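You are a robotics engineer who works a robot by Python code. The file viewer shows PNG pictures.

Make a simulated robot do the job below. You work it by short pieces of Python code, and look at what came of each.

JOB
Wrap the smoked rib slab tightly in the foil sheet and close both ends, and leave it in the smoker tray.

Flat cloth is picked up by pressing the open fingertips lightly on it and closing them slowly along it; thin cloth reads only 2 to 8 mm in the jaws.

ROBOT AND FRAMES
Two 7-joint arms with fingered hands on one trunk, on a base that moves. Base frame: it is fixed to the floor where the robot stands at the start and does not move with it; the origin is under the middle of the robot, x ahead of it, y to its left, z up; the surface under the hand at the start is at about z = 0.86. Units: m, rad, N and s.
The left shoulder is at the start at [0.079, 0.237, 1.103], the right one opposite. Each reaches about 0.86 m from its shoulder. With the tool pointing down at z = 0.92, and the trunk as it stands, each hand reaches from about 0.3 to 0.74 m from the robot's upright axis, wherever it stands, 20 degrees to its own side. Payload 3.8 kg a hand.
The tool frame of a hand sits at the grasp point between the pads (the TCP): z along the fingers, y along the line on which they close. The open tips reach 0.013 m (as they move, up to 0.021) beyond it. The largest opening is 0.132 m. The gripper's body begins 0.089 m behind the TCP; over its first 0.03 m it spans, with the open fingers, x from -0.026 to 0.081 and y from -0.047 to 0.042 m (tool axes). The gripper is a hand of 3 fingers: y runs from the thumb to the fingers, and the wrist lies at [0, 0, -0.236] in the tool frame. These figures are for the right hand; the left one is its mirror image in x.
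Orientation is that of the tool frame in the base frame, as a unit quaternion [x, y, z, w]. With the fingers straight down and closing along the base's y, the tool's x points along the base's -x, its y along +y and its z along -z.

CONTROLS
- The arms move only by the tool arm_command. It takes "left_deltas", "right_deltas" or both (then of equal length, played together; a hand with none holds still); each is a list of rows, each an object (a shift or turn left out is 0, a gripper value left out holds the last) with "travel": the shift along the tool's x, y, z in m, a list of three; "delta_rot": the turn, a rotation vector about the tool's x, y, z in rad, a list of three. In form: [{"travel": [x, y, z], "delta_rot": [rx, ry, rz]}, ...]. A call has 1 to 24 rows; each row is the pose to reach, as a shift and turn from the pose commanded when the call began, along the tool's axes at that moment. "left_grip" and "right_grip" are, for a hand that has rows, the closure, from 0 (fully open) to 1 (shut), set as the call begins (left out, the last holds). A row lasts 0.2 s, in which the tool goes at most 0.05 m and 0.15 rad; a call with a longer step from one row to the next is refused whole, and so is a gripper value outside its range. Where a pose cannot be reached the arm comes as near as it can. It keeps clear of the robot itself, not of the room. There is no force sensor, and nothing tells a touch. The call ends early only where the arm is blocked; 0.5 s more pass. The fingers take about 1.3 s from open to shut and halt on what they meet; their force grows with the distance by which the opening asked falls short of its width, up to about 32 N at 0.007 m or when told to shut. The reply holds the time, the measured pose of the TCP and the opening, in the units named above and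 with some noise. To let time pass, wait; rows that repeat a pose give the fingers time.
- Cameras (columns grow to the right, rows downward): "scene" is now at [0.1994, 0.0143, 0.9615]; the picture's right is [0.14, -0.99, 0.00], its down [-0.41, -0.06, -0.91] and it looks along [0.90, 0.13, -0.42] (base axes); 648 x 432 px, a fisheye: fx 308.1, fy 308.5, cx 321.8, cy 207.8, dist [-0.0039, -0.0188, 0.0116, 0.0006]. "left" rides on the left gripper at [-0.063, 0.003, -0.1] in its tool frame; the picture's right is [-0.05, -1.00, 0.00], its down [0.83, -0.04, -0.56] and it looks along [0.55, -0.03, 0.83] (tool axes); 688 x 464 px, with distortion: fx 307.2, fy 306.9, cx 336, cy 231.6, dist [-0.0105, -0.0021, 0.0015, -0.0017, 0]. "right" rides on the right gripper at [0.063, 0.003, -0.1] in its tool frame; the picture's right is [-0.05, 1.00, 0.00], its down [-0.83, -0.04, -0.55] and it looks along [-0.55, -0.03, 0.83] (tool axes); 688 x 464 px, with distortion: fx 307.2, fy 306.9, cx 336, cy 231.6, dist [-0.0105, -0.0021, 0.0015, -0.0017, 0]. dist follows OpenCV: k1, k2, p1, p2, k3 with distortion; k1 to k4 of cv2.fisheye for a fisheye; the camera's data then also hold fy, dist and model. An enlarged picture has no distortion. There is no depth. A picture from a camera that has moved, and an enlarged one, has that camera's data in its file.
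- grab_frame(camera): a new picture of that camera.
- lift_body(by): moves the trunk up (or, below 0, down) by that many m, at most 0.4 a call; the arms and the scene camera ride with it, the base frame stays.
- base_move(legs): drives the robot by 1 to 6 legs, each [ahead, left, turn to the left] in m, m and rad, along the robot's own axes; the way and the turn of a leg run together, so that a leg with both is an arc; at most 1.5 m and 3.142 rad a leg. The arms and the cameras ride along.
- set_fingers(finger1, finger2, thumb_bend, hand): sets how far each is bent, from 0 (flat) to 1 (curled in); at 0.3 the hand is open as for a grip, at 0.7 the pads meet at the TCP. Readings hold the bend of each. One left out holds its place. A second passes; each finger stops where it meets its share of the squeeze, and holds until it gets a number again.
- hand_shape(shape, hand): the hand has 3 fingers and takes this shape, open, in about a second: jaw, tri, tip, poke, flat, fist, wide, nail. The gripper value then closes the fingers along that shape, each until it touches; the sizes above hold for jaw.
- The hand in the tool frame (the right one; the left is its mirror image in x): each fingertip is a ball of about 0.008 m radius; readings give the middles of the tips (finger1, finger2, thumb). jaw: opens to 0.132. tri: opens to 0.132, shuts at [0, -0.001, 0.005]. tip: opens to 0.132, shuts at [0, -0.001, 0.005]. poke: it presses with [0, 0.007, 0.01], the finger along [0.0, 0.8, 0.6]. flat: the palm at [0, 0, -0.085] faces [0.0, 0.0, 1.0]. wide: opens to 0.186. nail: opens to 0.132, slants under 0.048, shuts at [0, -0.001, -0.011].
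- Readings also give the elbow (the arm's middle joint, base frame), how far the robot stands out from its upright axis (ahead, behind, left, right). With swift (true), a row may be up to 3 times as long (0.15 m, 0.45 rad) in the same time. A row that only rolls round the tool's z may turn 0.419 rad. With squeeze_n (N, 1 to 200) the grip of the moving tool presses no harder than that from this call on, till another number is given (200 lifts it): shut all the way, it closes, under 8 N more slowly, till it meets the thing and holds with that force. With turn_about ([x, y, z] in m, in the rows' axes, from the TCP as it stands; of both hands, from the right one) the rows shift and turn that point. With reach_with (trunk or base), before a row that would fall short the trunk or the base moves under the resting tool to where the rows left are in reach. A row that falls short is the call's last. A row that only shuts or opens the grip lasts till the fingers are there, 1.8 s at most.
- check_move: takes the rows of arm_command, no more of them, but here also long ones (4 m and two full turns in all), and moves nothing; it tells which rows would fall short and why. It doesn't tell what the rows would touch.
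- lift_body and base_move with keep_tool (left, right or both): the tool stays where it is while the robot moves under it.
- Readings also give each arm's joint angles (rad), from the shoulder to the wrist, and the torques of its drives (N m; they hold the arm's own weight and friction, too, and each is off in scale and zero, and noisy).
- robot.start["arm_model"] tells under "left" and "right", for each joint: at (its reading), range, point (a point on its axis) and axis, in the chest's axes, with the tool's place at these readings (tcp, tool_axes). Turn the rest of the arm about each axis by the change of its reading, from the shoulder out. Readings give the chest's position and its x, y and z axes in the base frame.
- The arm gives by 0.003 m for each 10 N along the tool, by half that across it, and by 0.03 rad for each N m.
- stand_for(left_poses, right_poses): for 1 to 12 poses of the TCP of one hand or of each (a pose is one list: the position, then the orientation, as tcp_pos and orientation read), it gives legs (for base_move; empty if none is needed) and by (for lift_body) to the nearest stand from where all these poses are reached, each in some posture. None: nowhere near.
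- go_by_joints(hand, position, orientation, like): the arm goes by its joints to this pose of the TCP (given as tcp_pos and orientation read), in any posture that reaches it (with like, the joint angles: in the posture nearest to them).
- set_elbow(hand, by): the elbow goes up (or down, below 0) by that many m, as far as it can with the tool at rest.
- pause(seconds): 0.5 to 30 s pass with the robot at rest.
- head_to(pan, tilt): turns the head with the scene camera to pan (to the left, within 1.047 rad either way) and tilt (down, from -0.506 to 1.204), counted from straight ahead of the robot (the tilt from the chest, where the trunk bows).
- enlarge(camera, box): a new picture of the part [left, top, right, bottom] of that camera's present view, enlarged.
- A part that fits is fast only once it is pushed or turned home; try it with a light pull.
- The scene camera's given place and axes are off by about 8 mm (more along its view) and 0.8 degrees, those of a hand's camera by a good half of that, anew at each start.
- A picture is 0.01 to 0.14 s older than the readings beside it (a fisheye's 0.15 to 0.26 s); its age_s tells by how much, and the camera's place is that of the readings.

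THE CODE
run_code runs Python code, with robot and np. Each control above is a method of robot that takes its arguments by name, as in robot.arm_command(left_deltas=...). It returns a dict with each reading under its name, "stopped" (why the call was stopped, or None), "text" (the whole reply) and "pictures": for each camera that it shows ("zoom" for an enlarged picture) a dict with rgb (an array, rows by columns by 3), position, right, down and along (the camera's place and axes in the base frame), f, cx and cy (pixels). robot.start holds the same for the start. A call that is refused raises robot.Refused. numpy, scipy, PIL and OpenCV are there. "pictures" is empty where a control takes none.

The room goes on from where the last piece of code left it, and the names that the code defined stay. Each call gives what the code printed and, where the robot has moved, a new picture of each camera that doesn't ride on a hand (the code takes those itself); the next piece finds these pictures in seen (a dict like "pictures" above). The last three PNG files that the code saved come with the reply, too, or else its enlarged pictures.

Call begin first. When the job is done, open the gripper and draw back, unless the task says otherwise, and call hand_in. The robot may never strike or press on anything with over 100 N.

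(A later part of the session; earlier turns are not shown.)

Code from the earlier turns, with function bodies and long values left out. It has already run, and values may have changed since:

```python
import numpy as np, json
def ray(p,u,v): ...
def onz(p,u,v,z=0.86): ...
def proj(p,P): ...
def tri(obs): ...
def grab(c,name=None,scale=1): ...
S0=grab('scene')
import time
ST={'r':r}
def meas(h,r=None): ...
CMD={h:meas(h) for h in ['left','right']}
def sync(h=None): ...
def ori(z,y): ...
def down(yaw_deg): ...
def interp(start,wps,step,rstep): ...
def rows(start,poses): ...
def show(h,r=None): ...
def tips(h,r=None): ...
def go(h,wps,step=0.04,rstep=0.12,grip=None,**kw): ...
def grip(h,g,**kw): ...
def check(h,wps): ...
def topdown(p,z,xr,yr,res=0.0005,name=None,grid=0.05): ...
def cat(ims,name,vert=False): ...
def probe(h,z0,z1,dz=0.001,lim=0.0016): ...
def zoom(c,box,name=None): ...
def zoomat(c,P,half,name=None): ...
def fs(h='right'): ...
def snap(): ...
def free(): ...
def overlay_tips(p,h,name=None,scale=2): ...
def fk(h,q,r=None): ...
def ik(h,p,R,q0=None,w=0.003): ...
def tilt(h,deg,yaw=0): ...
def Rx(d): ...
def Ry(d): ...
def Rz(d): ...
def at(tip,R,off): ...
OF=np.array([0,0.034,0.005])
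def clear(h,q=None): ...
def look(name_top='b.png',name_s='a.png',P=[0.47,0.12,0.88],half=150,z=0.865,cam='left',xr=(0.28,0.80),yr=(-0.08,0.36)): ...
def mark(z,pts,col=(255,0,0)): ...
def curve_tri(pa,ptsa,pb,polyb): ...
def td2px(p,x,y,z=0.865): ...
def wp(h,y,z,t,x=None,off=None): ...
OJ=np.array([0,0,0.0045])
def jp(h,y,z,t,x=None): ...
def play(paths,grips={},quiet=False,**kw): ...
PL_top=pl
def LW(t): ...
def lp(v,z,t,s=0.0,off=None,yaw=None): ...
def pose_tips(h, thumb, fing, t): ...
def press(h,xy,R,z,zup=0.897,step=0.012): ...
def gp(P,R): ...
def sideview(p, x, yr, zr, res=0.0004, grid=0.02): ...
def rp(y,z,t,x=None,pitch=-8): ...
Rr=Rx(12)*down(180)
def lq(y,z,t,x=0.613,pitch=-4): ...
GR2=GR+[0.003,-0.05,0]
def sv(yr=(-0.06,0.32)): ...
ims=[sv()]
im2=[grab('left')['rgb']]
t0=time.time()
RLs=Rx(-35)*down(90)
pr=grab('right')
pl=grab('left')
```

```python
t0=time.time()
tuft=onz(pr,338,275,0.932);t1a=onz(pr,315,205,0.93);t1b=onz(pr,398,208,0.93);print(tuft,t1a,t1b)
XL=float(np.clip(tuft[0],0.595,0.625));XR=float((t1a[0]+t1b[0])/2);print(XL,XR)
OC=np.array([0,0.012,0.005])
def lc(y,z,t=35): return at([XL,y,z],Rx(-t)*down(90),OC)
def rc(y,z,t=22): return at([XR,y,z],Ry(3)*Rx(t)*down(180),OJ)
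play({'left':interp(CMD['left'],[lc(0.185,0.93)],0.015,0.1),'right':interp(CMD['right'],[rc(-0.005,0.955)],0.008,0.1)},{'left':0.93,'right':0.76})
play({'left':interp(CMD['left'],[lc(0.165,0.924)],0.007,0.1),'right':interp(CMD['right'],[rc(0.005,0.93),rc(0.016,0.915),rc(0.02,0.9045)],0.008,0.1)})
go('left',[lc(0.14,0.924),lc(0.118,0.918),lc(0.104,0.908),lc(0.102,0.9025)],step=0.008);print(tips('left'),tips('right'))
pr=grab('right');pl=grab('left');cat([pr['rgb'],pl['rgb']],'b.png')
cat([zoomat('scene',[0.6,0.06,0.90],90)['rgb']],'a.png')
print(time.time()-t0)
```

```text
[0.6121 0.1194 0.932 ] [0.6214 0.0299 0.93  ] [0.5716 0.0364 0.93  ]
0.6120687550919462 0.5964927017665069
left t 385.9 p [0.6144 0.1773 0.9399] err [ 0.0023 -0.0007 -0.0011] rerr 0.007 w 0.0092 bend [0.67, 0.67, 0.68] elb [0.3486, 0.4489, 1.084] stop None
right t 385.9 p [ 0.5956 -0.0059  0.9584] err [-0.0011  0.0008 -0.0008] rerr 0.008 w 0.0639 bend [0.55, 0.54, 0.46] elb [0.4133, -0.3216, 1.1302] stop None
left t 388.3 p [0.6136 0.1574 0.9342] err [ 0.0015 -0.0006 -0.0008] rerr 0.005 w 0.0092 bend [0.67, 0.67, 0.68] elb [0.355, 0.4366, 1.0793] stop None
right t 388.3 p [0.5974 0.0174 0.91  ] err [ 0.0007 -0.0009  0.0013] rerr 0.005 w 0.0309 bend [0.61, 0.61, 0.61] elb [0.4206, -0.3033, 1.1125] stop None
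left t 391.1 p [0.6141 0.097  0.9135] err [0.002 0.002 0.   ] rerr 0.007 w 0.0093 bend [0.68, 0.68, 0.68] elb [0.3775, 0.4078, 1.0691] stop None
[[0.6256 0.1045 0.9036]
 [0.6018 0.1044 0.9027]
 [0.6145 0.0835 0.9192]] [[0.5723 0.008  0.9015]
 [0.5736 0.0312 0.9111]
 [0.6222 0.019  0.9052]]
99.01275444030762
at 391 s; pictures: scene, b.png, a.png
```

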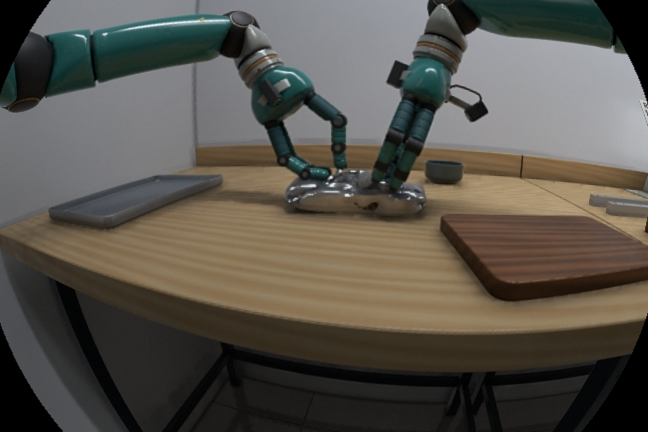

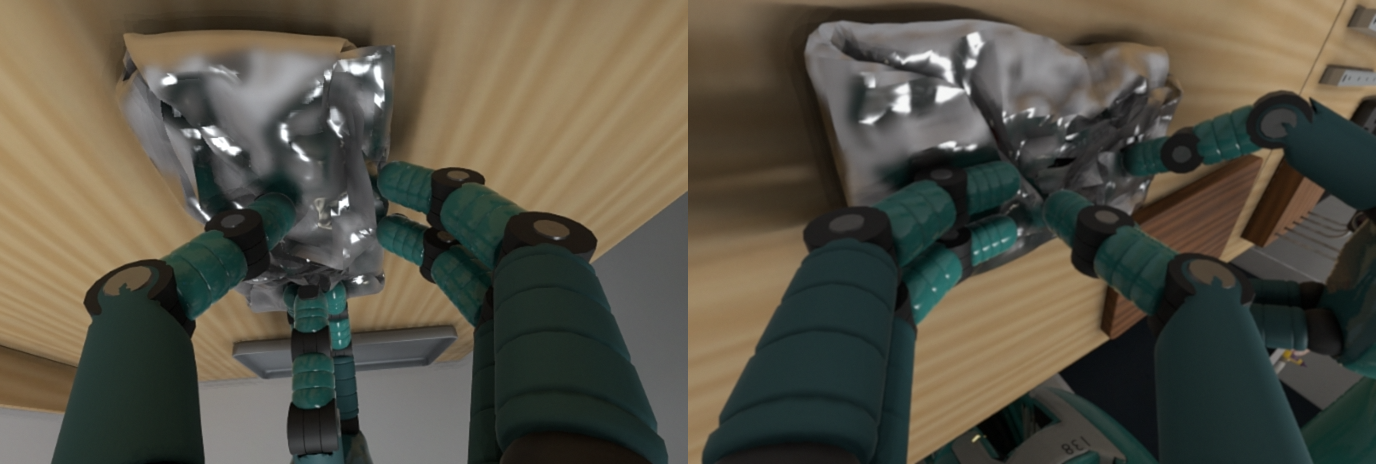

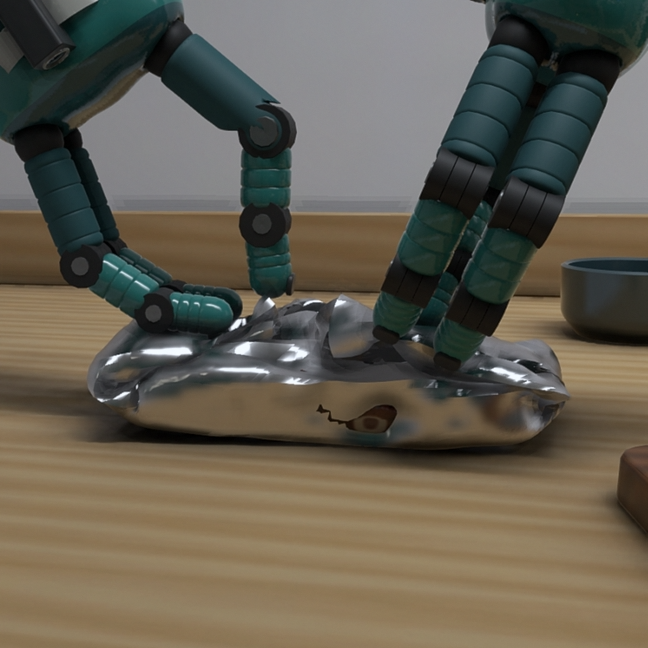

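```python
t0=time.time()
play({'left':interp(CMD['left'],[lc(0.101,0.8985)],0.002,0.1),'right':interp(CMD['right'],[rc(0.02,0.9005)],0.002,0.1)});print(tips('left'),tips('right'))
play({'left':interp(CMD['left'],[lc(0.105,0.93),lc(0.15,0.975)],0.02,0.1),'right':interp(CMD['right'],[rc(0.018,0.93),rc(-0.03,0.985)],0.02,0.1)})
pr=grab('right');pl=grab('left');cat([pr['rgb'],pl['rgb']],'b.png')
cat([sv((-0.08,0.22)),zoomat('scene',[0.6,0.06,0.89],90)['rgb']],'a.png')
print(time.time()-t0)
```

```text
left t 392.2 p [0.6133 0.0963 0.9111] err [0.0012 0.0023 0.0016] rerr 0.009 w 0.0092 bend [0.68, 0.68, 0.68] elb [0.3772, 0.4089, 1.0643] stop None
right t 392.2 p [0.5971 0.0195 0.9039] err [ 0.0004  0.0012 -0.0008] rerr 0.005 w 0.0318 bend [0.61, 0.61, 0.6] elb [0.4186, -0.3041, 1.1087] stop None
[[0.6246 0.1031 0.901 ]
 [0.6012 0.1022 0.9007]
 [0.6136 0.0828 0.9167]] [[0.5724 0.0098 0.8957]
 [0.5737 0.033  0.9053]
 [0.6223 0.0208 0.8994]]
left t 393.7 p [0.6139 0.1442 0.9865] err [0.0018 0.0012 0.0005] rerr 0.007 w 0.0088 bend [0.67, 0.67, 0.68] elb [0.3622, 0.4259, 1.1016] stop None
right t 393.7 p [ 0.5965 -0.0318  0.9892] err [-0.0002 -0.0001  0.    ] rerr 0.005 w 0.0311 bend [0.61, 0.61, 0.61] elb [0.408, -0.3364, 1.1448] stop None
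48.52446913719177
at 394 s; pictures: scene, b.png, a.png
```

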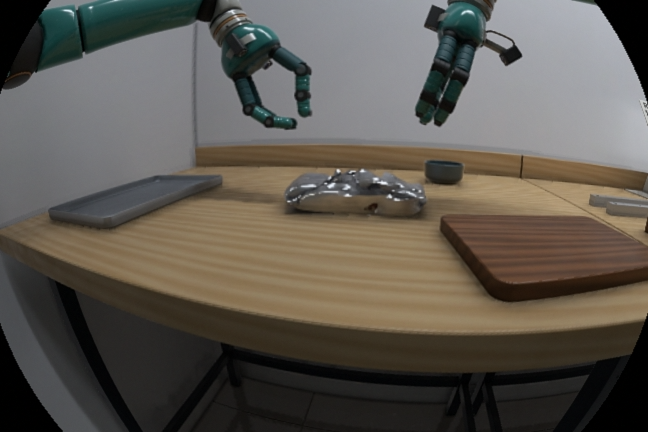

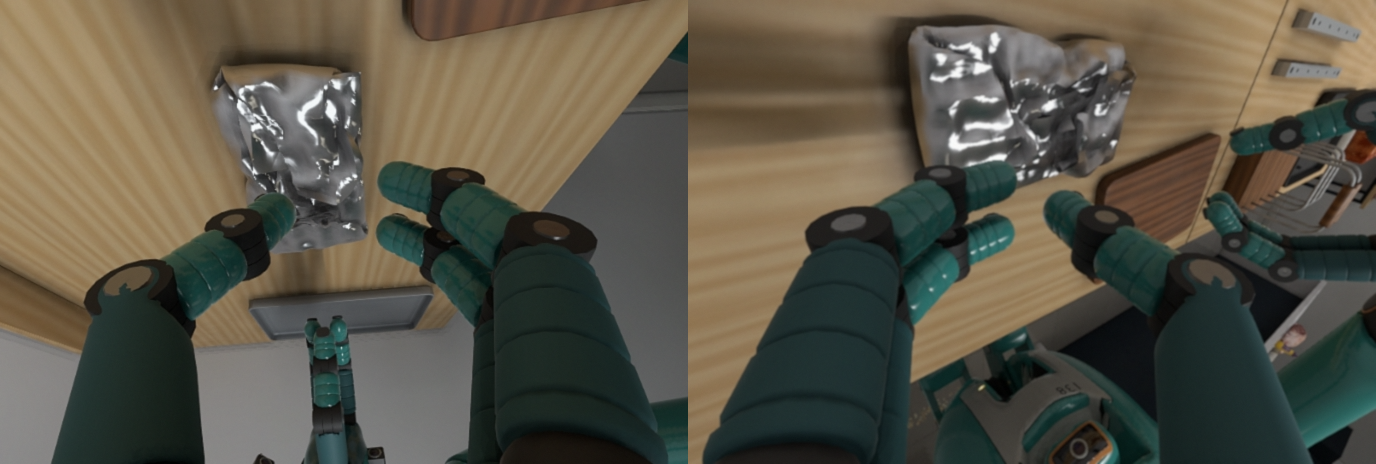

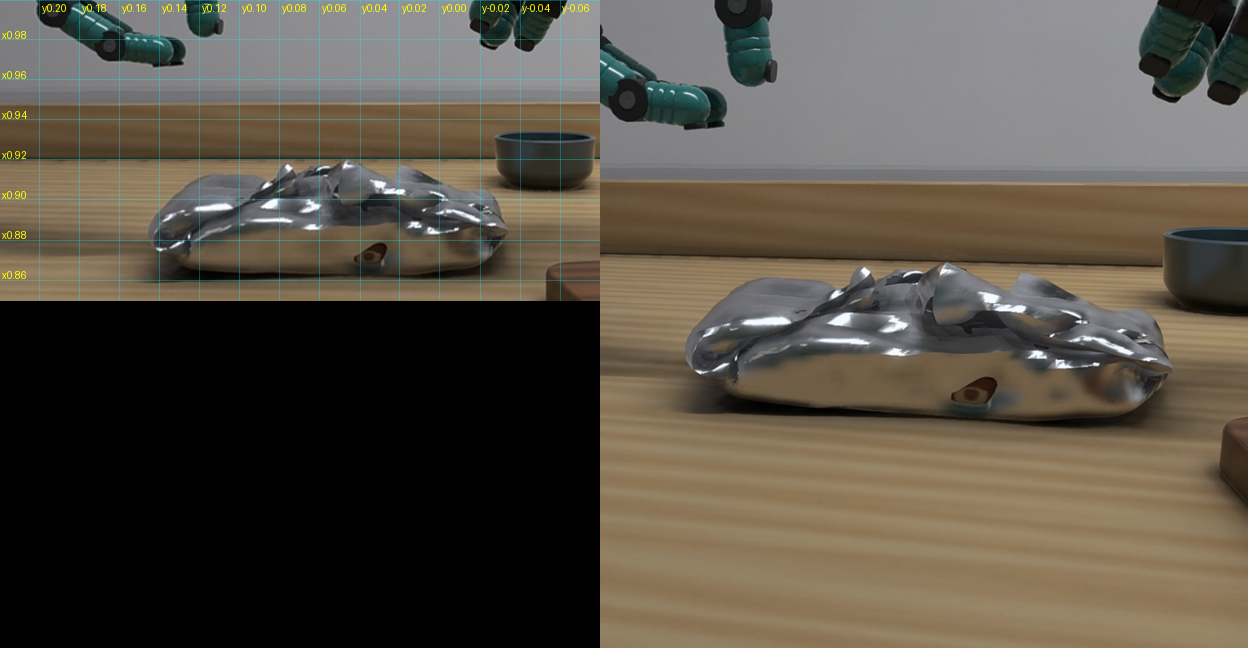

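```python
t0=time.time()
play({'right':interp(CMD['right'],[([0.52,-0.12,1.03],Rx(15)*down(150))],0.03,0.1),'left':interp(CMD['left'],[([0.55,0.25,1.02],down(135)),([0.612,0.13,0.99],down(180))],0.035,0.14)},{'left':0.0,'right':0.0})
pl=grab('left')
topdown(pl,0.882,(0.53,0.70),(-0.06,0.18),res=0.0003,grid=0.02,name='a.png')
topdown(PL_top,0.878,(0.40,0.80),(0.28,0.60),res=0.0007,name='b.png')
ps=grab('scene')
print([onz(S0,*q,z=0.878) for q in [(36,173),(92,171),(203,122),(140,126)]])
for pp in ([0.60,0.43,0.88],[0.60,0.43,0.95]):
    q,e1,e2,pts=ik('left',np.array(pp),down(90));print(q.round(2),e1,pts[3],clear('left',q))
print(time.time()-t0)
```

```text
right t 397.0 p [ 0.5203 -0.1197  1.0289] err [ 0.0003  0.0003 -0.0011] rerr 0.006 w 0.1315 bend [0.3, 0.3, 0.3] elb [0.3504, -0.4209, 1.188] stop None
left t 397.0 p [0.6121 0.1312 0.9879] err [ 0.0001  0.0012 -0.0021] rerr 0.003 w 0.1298 bend [0.3, 0.3, 0.31] elb [0.4014, 0.3346, 1.1633] stop None
[array([0.4428, 0.4823, 0.878 ]), array([0.4458, 0.3304, 0.878 ]), array([0.7608, 0.3393, 0.878 ]), array([0.7756, 0.5287, 0.878 ])]
[ 1.73  1.39 -1.25  1.27 -1.45  1.54 -1.29] 6.637759210877601e-05 [0.3062 0.4852 1.123 ] 0.115
[ 1.85  1.39 -1.22  1.22 -1.44  1.69 -1.3 ] 7.023776722302355e-05 [0.3078 0.4799 1.1472] 0.12
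8.15043830871582
at 397 s; pictures: scene, a.png, b.png
```

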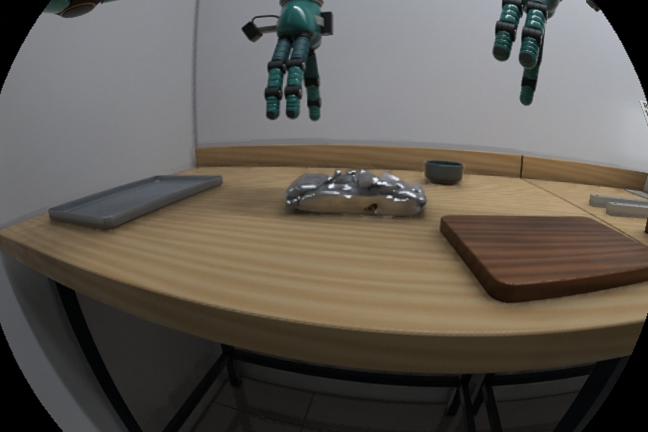

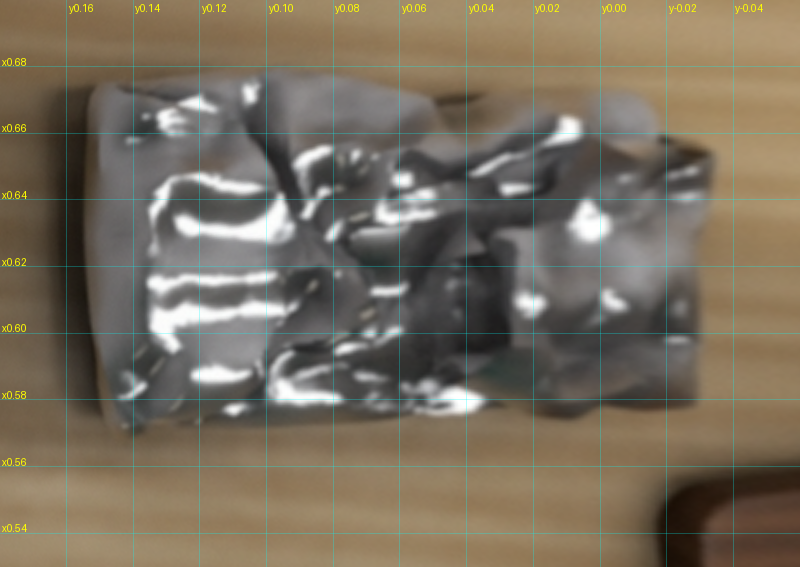

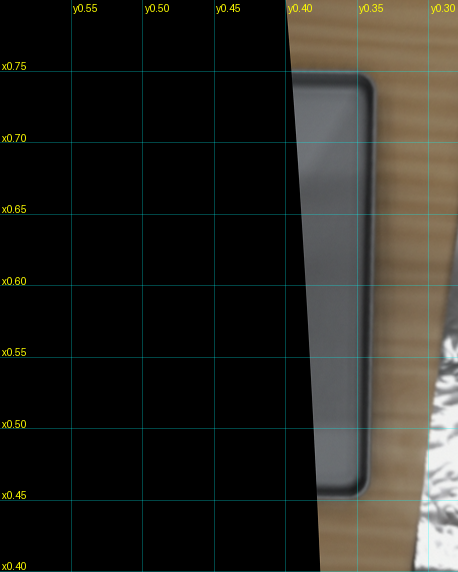

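```python
t0=time.time()
G3=np.array([0.618,0.058,0.8735]);R3_=down(180)
go('left',[gp(G3+[0,0,0.06],R3_),gp(G3+[0,0,0.015],R3_),gp(G3,R3_)],step=0.02);print(tips('left'))
grip('left',0.7,squeeze_n=10);fs('left')
go('left',[gp(G3+[0,0,0.02],R3_),gp(G3+[0,0,0.05],R3_)],step=0.01);fs('left')
cat([zoomat('scene',[0.6,0.06,0.93],90)['rgb'],grab('left')['rgb']],'a.png')
print(time.time()-t0)
```

```text
left t 399.2 p [0.6218 0.0589 0.8772] err [ 0.0038  0.0009 -0.0008] rerr 0.003 w 0.1298 bend [0.3, 0.3, 0.31] elb [0.4243, 0.2856, 1.109] stop None
[[0.5475 0.0706 0.8732]
 [0.5482 0.0467 0.8727]
 [0.6964 0.0584 0.8727]]
left t 400.7 p [0.622  0.0587 0.8772] err [ 0.004   0.0007 -0.0008] rerr 0.002 w 0.0773 bend [0.48, 0.48, 0.45] elb [0.4243, 0.2856, 1.109] stop None
jaw 0.0773 [0.48, 0.48, 0.45] [[-0.0121, 0.0447, 0.0049], [0.0117, 0.0437, 0.005], [0.0001, -0.054, 0.0039]] None
left t 402.1 p [0.6199 0.0586 0.9266] err [ 0.0019  0.0006 -0.0014] rerr 0.003 w 0.0764 bend [0.48, 0.48, 0.45] elb [0.4208, 0.2787, 1.1332] stop None
jaw 0.0764 [0.48, 0.48, 0.45] [[-0.0121, 0.0447, 0.0049], [0.0117, 0.0437, 0.005], [0.0002, -0.0541, 0.0039]] None
38.433112382888794
at 402 s; pictures: scene, a.png
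```

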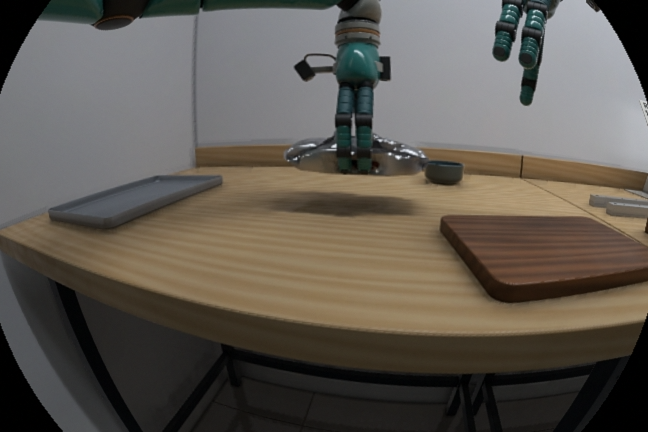

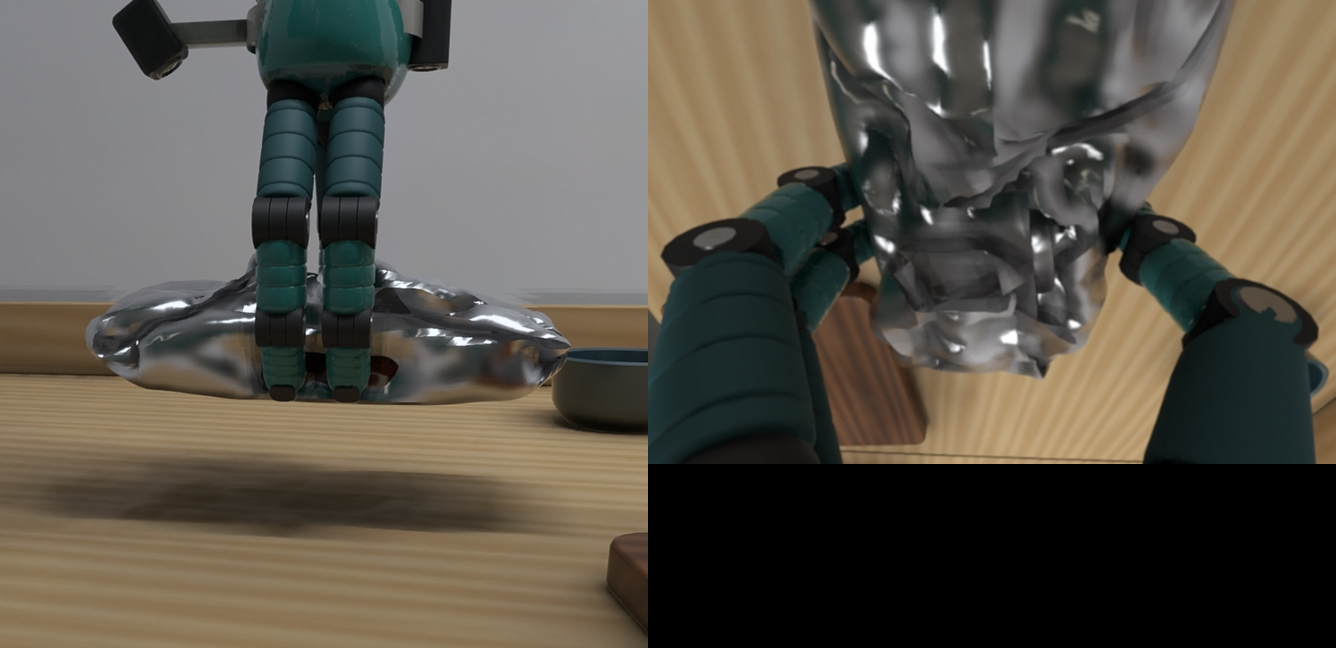

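```python
t0=time.time()
Rt=down(89.3)
go('left',[gp([0.61,0.20,0.935],down(120)),gp([0.605,0.30,0.935],Rt)],step=0.03,rstep=0.12);print(clear('left'));fs('left')
go('left',[gp([0.603,0.44,0.93],Rt)],step=0.025);print(clear('left'));fs('left')
pl=grab('left')
cat([topdown(pl,0.878,(0.40,0.70),(0.30,0.62),res=0.0006),zoomat('scene',[0.6,0.44,0.9],90)['rgb']],'a.png')
print(time.time()-t0)
```

```text
left t 405.5 p [0.607  0.3009 0.9382] err [ 0.002   0.0009 -0.0013] rerr 0.006 w 0.0761 bend [0.48, 0.48, 0.45] elb [0.3445, 0.4458, 1.1384] stop None
0.157
jaw 0.0761 [0.48, 0.48, 0.45] [[-0.0116, 0.0441, 0.0048], [0.0117, 0.0437, 0.005], [0.0002, -0.0541, 0.0039]] None
left t 407.3 p [0.6038 0.443  0.933 ] err [ 0.0008  0.003  -0.0015] rerr 0.008 w 0.0756 bend [0.49, 0.48, 0.45] elb [0.308, 0.4815, 1.1386] stop None
0.119
jaw 0.0756 [0.49, 0.48, 0.45] [[-0.0126, 0.0428, 0.0053], [0.0117, 0.0437, 0.005], [0.0, -0.0529, 0.0035]] None
87.28075623512268
at 407 s; pictures: scene, a.png
```

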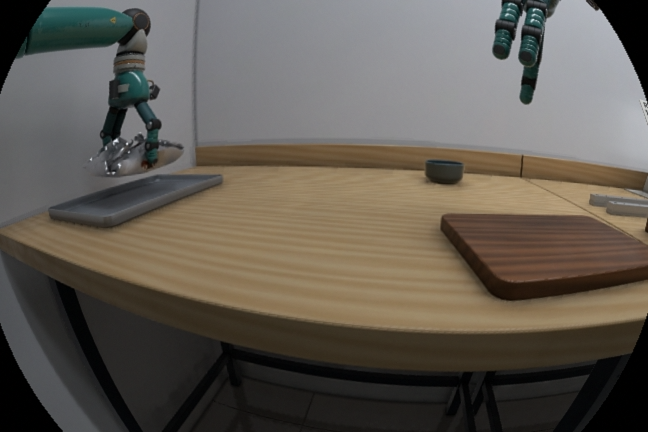

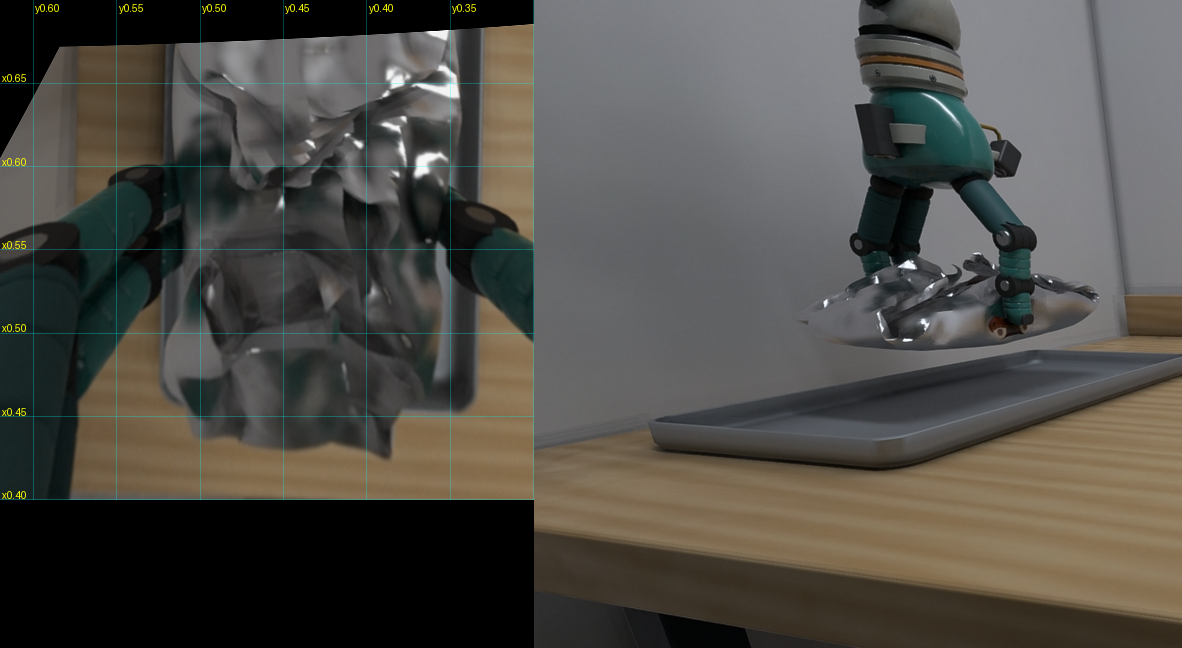

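```python
t0=time.time()
go('left',[gp([0.602,0.433,0.90],Rt),gp([0.602,0.433,0.882],Rt)],step=0.012);print(clear('left'),ST['r']['left_joint torques'])
z0=CMD['left'][0][2]
probe('left',z0-0.002,z0-0.008,0.002,lim=0.002)
cat([grab('left')['rgb'],zoomat('scene',[0.6,0.44,0.9],90)['rgb']],'a.png')
print(time.time()-t0)
```

```text
left t 408.9 p [0.6031 0.4335 0.8868] err [0.0011 0.0005 0.0003] rerr 0.008 w 0.0756 bend [0.49, 0.48, 0.46] elb [0.3099, 0.4852, 1.128] stop None
0.117 [13.98, 8.39, 3.18, -1.09, 0.09, -0.19, -0.01]
0.8845 e 0.0018 tipz [0.8812 0.8809 0.8833] [0.48, 0.48, 0.46] [12.81, 6.34, 3.17, -0.93, -0.09, -0.33, -0.01]
0.8825 e 0.0037 tipz [0.881  0.8806 0.8839] [0.48, 0.48, 0.46] [11.61, 5.75, 2.2, 0.1, 0.08, 0.15, 0.04]
0.8805 e 0.0043 tipz [0.8796 0.8791 0.8826] [0.48, 0.48, 0.46] [11.42, 5.21, 2.34, 0.03, -0.22, -0.14, 0.13]
0.8785 e 0.0060 tipz [0.8792 0.8787 0.8824] [0.48, 0.48, 0.46] [8.71, 4.75, 1.77, 0.64, -0.29, 0.13, 0.08]
81.04831123352051
at 412 s; pictures: scene, a.png
```

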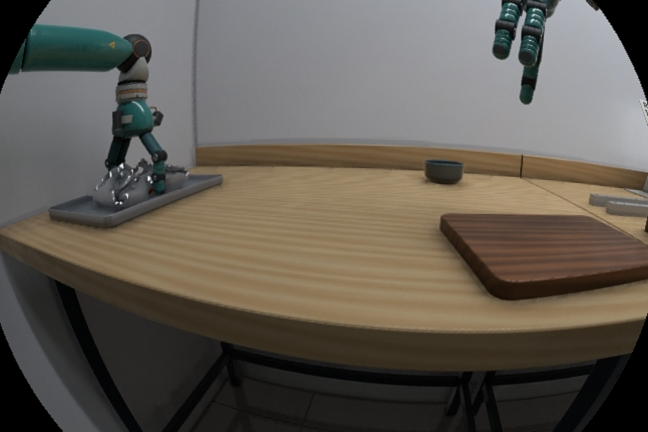

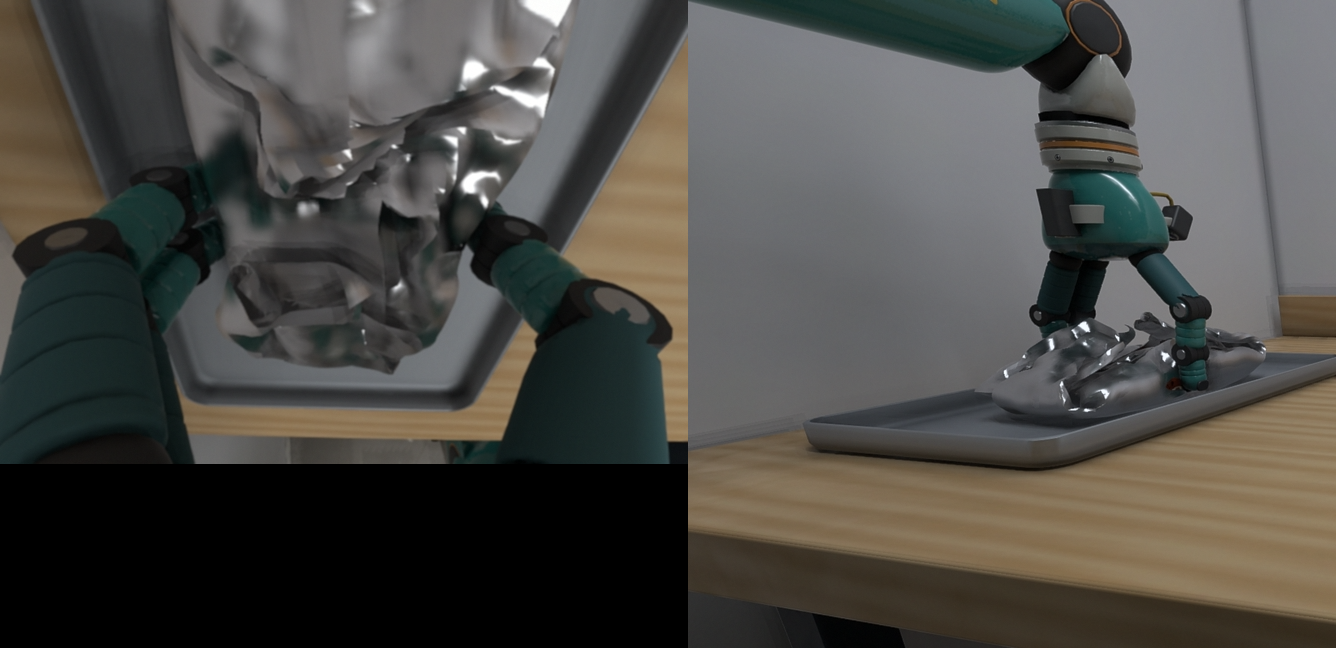

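```python
t0=time.time()
go('left',[([0.602,0.433,0.8845],Rt)],step=0.006)
grip('left',0.12);fs('left')
go('left',[([0.602,0.433,0.93],Rt),([0.67,0.433,1.0],Rt)],step=0.03)
pl=grab('left')
cat([topdown(pl,0.895,(0.44,0.76),(0.30,0.56),res=0.0005,grid=0.02),zoomat('scene',[0.6,0.43,0.89],60)['rgb']],'a.png')
print(time.time()-t0)
```

```text
left t 415.4 p [0.6021 0.4326 0.8823] err [ 0.0001 -0.0004 -0.0022] rerr 0.007 w 0.0759 bend [0.48, 0.48, 0.46] elb [0.308, 0.4837, 1.1235] stop None
left t 416.8 p [0.6024 0.4327 0.8825] err [ 0.0004 -0.0003 -0.002 ] rerr 0.006 w 0.1165 bend [0.35, 0.35, 0.35] elb [0.308, 0.4837, 1.1235] stop None
jaw 0.1165 [0.35, 0.35, 0.35] [[-0.0117, 0.0651, 0.005], [0.0121, 0.0668, 0.004], [-0.0003, -0.0673, 0.0045]] None
left t 418.4 p [0.6714 0.4347 0.999 ] err [ 0.0014  0.0017 -0.001 ] rerr 0.007 w 0.1166 bend [0.35, 0.35, 0.35] elb [0.3857, 0.3754, 1.1661] stop None
160.57579517364502
at 418 s; pictures: scene, a.png
```

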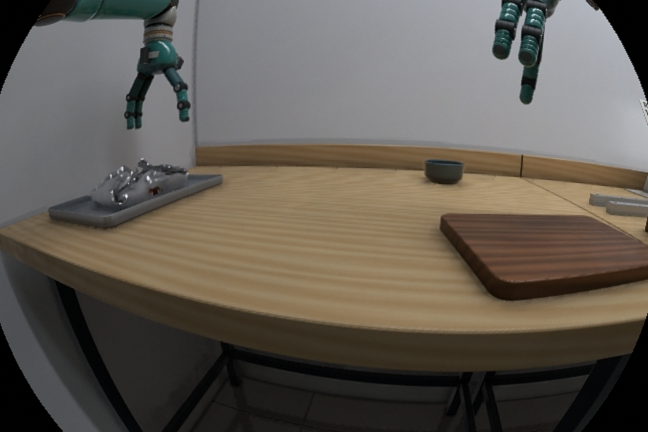

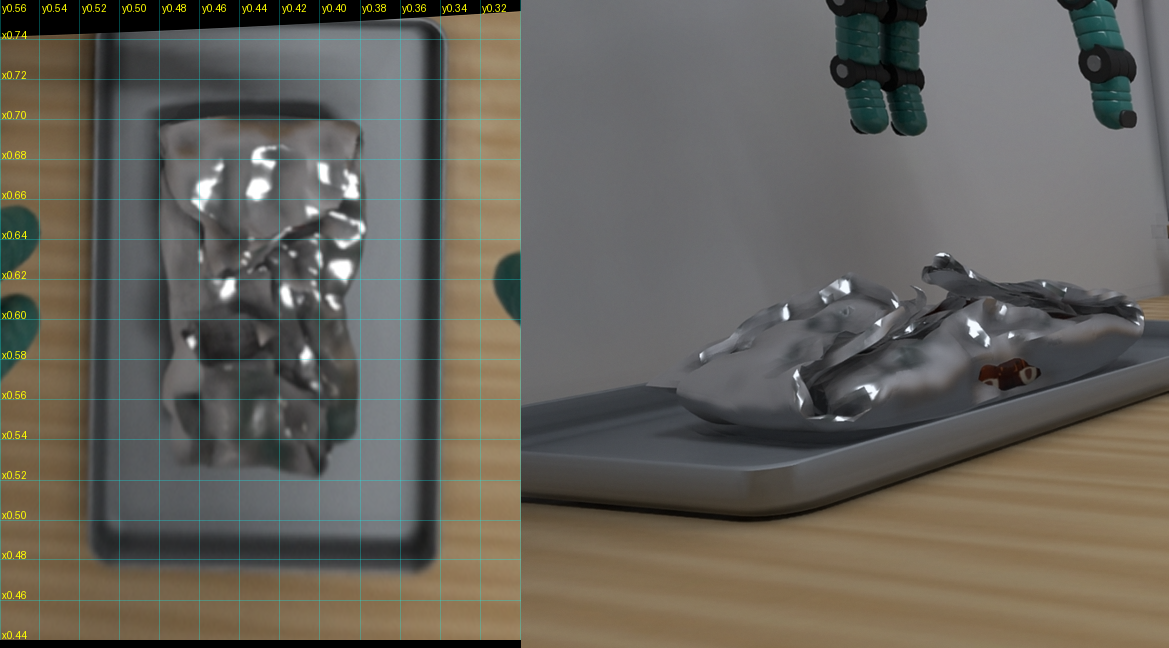

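```python
t0=time.time()
Rp=down(179)
go('left',[([0.62,0.432,0.97],down(135)),([0.603,0.436,0.95],Rp)],step=0.03,rstep=0.145,grip=0.78);print(clear('left'))
go('left',[([0.603,0.436,0.925],Rp),([0.603,0.436,0.911],Rp)],step=0.008);print(tips('left'),ST['r']['left_joint torques'])
ims=[zoomat('scene',[0.6,0.43,0.90],60)['rgb']]
go('left',[([0.603,0.436,0.935],Rp),([0.603,0.412,0.935],Rp)],step=0.015,quiet=True)
go('left',[([0.603,0.411,0.92],Rp),([0.603,0.409,0.908],Rp)],step=0.008);print(tips('left'),ST['r']['left_joint torques'])
go('left',[([0.603,0.42,0.95],Rp)],step=0.02)
ims.append(zoomat('scene',[0.6,0.43,0.90],60)['rgb']);cat(ims,'a.png')
print(time.time()-t0)
```

```text
left t 421.2 p [0.6035 0.4375 0.9501] err [0.0005 0.0015 0.0001] rerr 0.010 w 0.03 bend [0.61, 0.61, 0.61] elb [0.3088, 0.4789, 1.1485] stop None
0.122
left t 422.7 p [0.6031 0.4358 0.9112] err [ 0.0001 -0.0002  0.0002] rerr 0.007 w 0.03 bend [0.61, 0.61, 0.61] elb [0.3112, 0.4837, 1.1319] stop None
[[0.5811 0.4474 0.9068]
 [0.5811 0.4239 0.9061]
 [0.6271 0.4351 0.9076]] [14.09, 7.83, 3.43, -0.8, -0.05, -0.15, 0.04]
left t 425.2 p [0.6023 0.4107 0.907 ] err [-0.0007  0.0017 -0.001 ] rerr 0.006 w 0.03 bend [0.62, 0.61, 0.61] elb [0.3084, 0.4814, 1.128] stop None
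[[0.5803 0.4224 0.9027]
 [0.5803 0.3989 0.902 ]
 [0.6263 0.41   0.9033]] [14.39, 6.73, 3.88, -1.22, 0.01, -0.12, -0.01]
left t 426.4 p [0.6034 0.4213 0.9498] err [ 0.0004  0.0013 -0.0002] rerr 0.004 w 0.0304 bend [0.61, 0.61, 0.61] elb [0.3113, 0.4757, 1.144] stop None
55.00192999839783
at 426 s; pictures: scene, a.png
```

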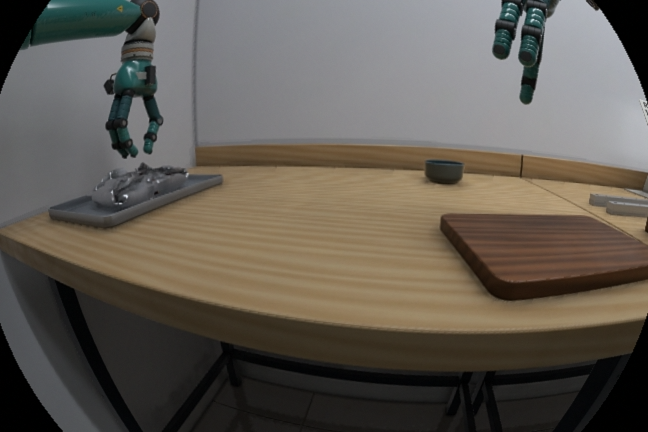

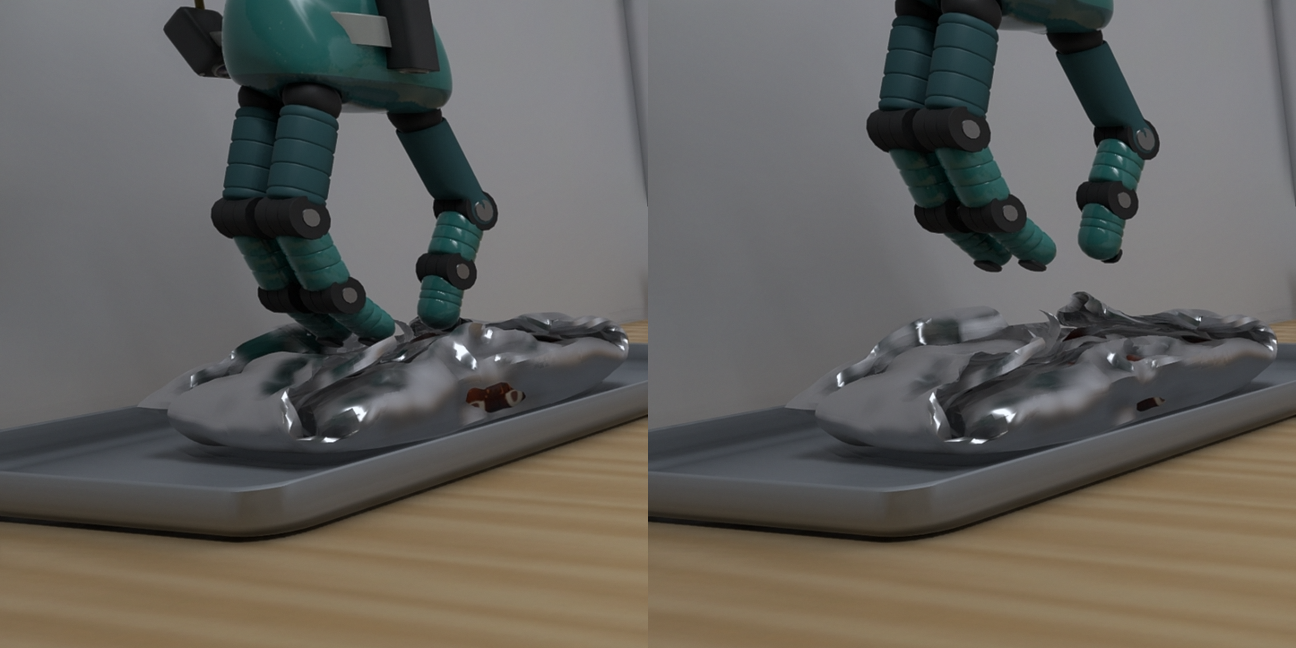

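```python
t0=time.time()
def pat(x,y,z,g=None):
    p=CMD['left'][0]
    go('left',[([p[0],p[1],0.935],Rp),([x,y,0.935],Rp)],step=0.015 if g is None else 0.004,quiet=True,grip=g)
    go('left',[([x,y,0.918],Rp),([x,y,z],Rp)],step=0.009,quiet=True)
    print(tips('left').round(4).tolist(),'err %.4f'%(meas('left')[0][2]-z),ST['r']['left_joint torques'][:3])
pat(0.603,0.455,0.904)
pat(0.601,0.434,0.9045)
pat(0.604,0.436,0.903,g=0.33)
go('left',[([0.604,0.436,0.94],Rp),([0.66,0.42,1.0],down(135)),([0.665,0.43,1.0],down(90))],step=0.03,rstep=0.145,grip=0.0)
pl=grab('left')
cat([topdown(pl,0.90,(0.48,0.73),(0.34,0.52),res=0.0004,grid=0.5),zoomat('scene',[0.6,0.43,0.89],55)['rgb']],'a.png')
print(time.time()-t0)
```

```text
[[0.5799, 0.4679, 0.9022], [0.5811, 0.4442, 0.9019], [0.6263, 0.4554, 0.9038]] err 0.0031 [11.0, 5.8, 2.45]
[[0.5803, 0.4442, 0.9037], [0.581, 0.4206, 0.9025], [0.6271, 0.432, 0.9049]] err 0.0043 [9.5, 6.36, 1.91]
[[0.5531, 0.449, 0.9011], [0.5521, 0.4242, 0.9007], [0.6591, 0.4349, 0.904]] err 0.0042 [8.81, 5.6, 1.59]
left t 438.6 p [0.6654 0.4307 0.999 ] err [ 0.0004  0.0007 -0.001 ] rerr 0.003 w 0.1321 bend [0.3, 0.3, 0.3] elb [0.3771, 0.3906, 1.1658] stop None
137.3494303226471
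at 439 s; pictures: scene, a.png
```

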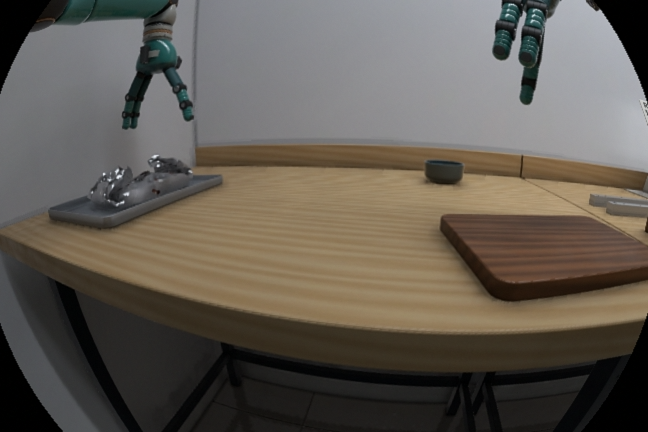

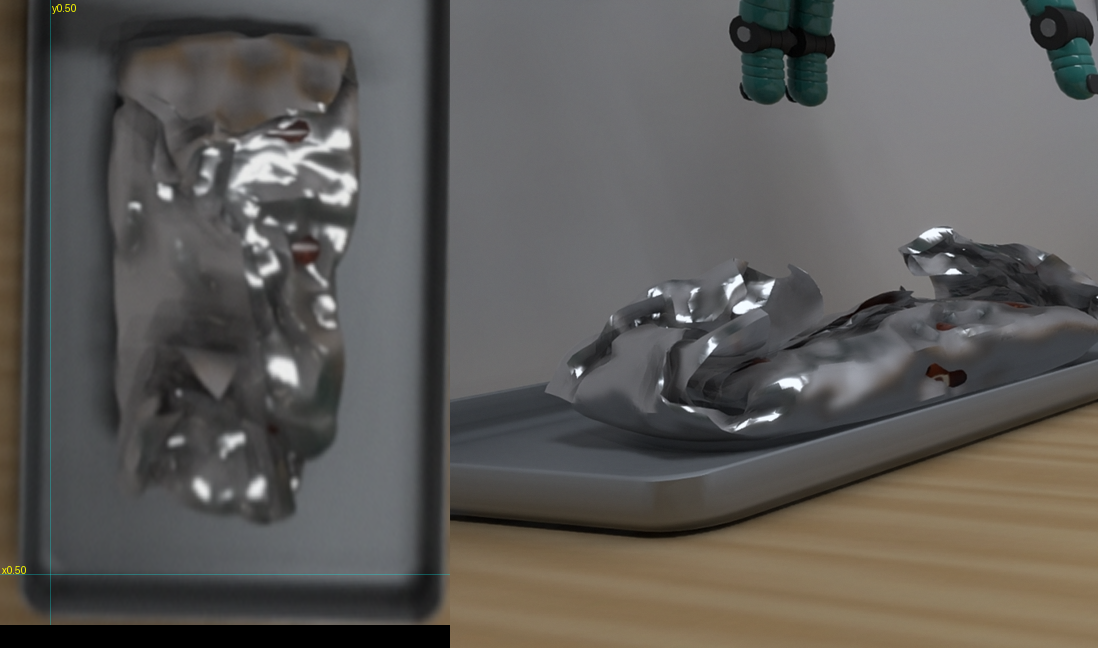

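```python
t0=time.time()
go('right',[([0.59,0.17,0.96],Rx(40)*down(180))],step=0.04,rstep=0.14);print(clear('right'))
def sidex(p,y,xr,zr,res=0.0003,grid=0.02):
    # view from the right onto the plane y=const : picture right = +x
    M=np.array([[0,0,1],[-1,0,0],[0,-1,0]],float);q=dict(p)
    for k in ('position','right','down','along'): q[k]=M@np.array(p[k])
    return topdown(q,-y,zr,(-xr[1],-xr[0]),res=res,grid=grid)
zr=zoomat('right',[0.6,0.43,0.89],130)
cat([sidex(zr,0.43,(0.48,0.73),(0.85,0.96)),zr['rgb']],'a.png',vert=True)
print(zr['position'],time.time()-t0)
```

```text
right t 440.6 p [0.5896 0.1713 0.9611] err [-0.0004  0.0013  0.0011] rerr 0.005 w 0.1315 bend [0.3, 0.3, 0.3] elb [0.4277, -0.2286, 1.102] stop None
0.216
[0.5841 0.0575 0.9978] 5.182628393173218
at 441 s; pictures: scene, a.png
```

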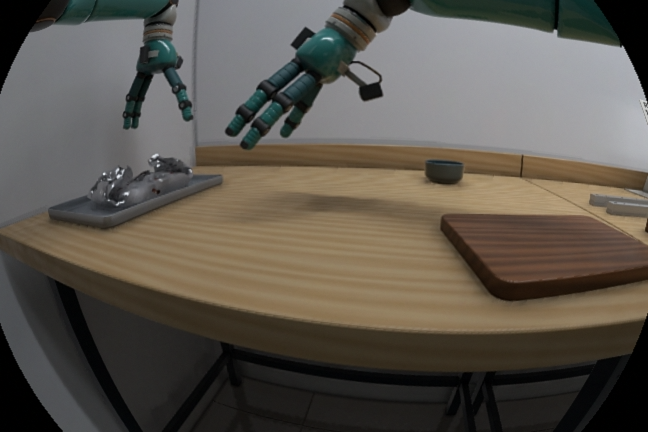

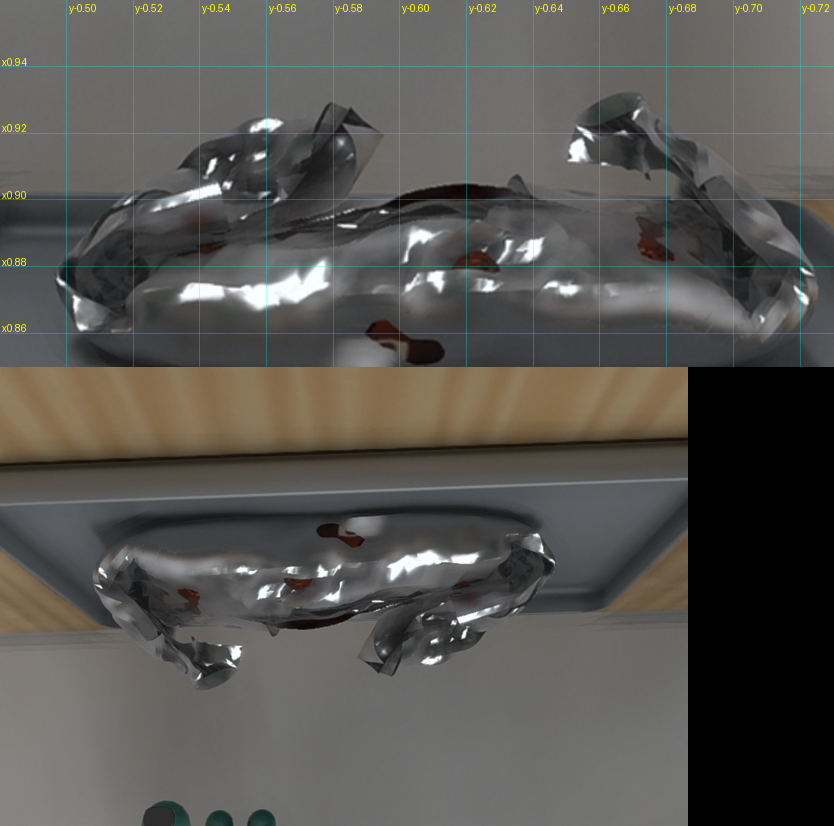

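```python
print(OJ,OF,OC)
print(CMD)
pl=grab('left','l.png'); pr=grab('right','r.png'); ps=grab('scene','s.png')
```

```text
[0.     0.     0.0045] [0.    0.034 0.005] [0.    0.012 0.005]
{'left': (array([0.665, 0.43 , 1.   ]), Rotation.from_matrix(array([[-1.,  0.,  0.],
                            [ 0.,  1.,  0.],
                            [ 0.,  0., -1.]]))), 'right': (array([0.59, 0.17, 0.96]), Rotation.from_matrix(array([[-0.    , -1.    ,  0.    ],
                            [-0.766 ,  0.    ,  0.6428],
                            [-0.6428,  0.    , -0.766 ]])))}
at 441 s; pictures: l.png, r.png, s.png
```

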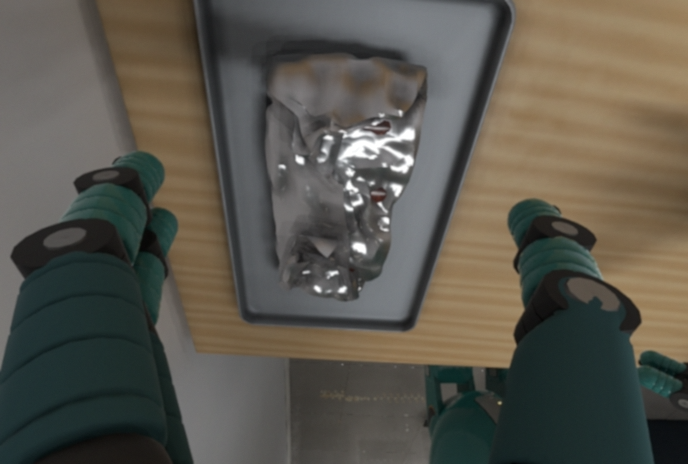

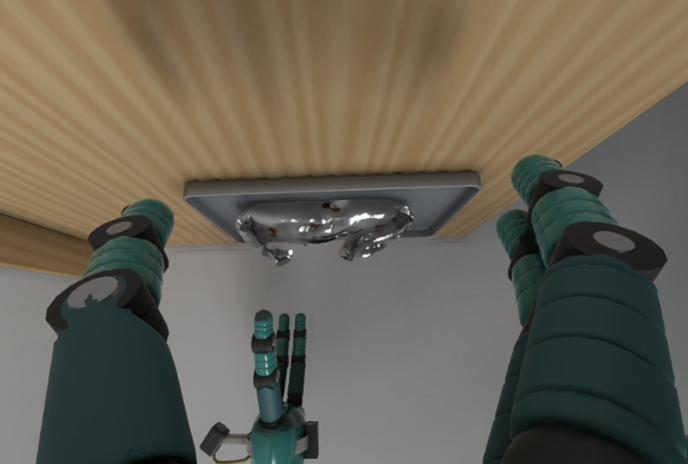

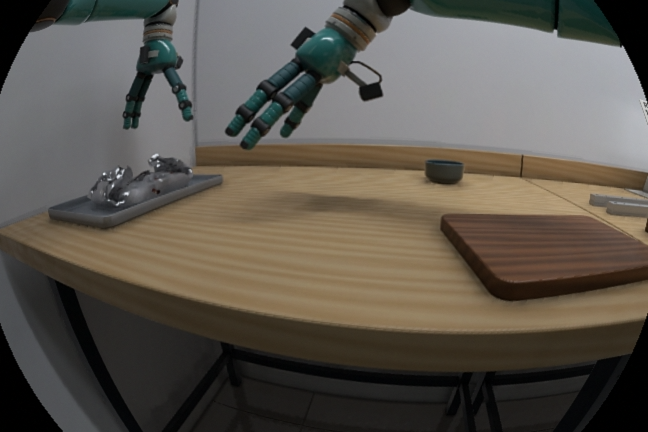

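```python
z=zoomat('right',[0.6,0.43,0.89],130)
a=sidex(z,0.43,(0.48,0.73),(0.85,0.96)); a.save('a.png')
zl=zoomat('left',[0.605,0.43,0.9],170)
topdown(zl,0.905,(0.48,0.73),(0.35,0.51),res=0.0003,name='b.png',grid=0.02)
zs=zoomat('scene',[0.605,0.43,0.9],60,'c.png')
print(ST['r']['text'])
```

```text
t: 440.6
left_tcp_pos: [0.666, 0.4322, 0.9978]
left_orientation: [-0.002, 1.0, 0.0, 0.0]
left_grip_width: 0.1321
left_shape: jaw
left_bend: [0.3, 0.3, 0.3]
left_fingertips: [[-0.0123, 0.0739, 0.0062], [0.0127, 0.0736, 0.005], [0.0004, -0.0765, 0.0033]]
left_joint angles: [2.046, 1.066, -1.227, 0.571, -1.593, 1.819, -1.599]
left_joint torques: [19.6, 5.34, 2.4, 0.07, -0.01, 0.02, -0.07]
left_elbow: [0.3761, 0.3932, 1.1628]
right_tcp_pos: [0.5896, 0.1713, 0.9611]
right_orientation: [-0.664, 0.664, 0.243, 0.244]
right_grip_width: 0.1315
right_shape: jaw
right_bend: [0.3, 0.3, 0.3]
right_fingertips: [[0.0117, 0.075, 0.0045], [-0.0128, 0.0746, 0.0054], [-0.0005, -0.0753, 0.005]]
right_joint angles: [1.977, 0.503, -1.134, 1.178, 1.845, -1.096, -2.101]
right_joint torques: [14.41, 8.36, 6.36, 0.32, 0.25, 0.61, 0.0]
right_elbow: [0.4277, -0.2286, 1.102]
right joints allow a turn about the tool's z of: [5.411, -0.873]
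trunk travel left (down, up): [-0.387, 0.094]
robot x, y, heading: [0.0194, -0.0035, 0.002]
stands out: [0.734, 0.28, 0.513, 0.312]
chest position: [0.0565, -0.0012, 1.0874]
chest axes: [[0.9029, 0.0012, -0.4299], [-0.0013, 1.0, 0.0], [0.4299, 0.0005, 0.9029]]
head pan, tilt: [0.201, 0.25]
at 441 s; pictures: a.png, b.png, c.png
```

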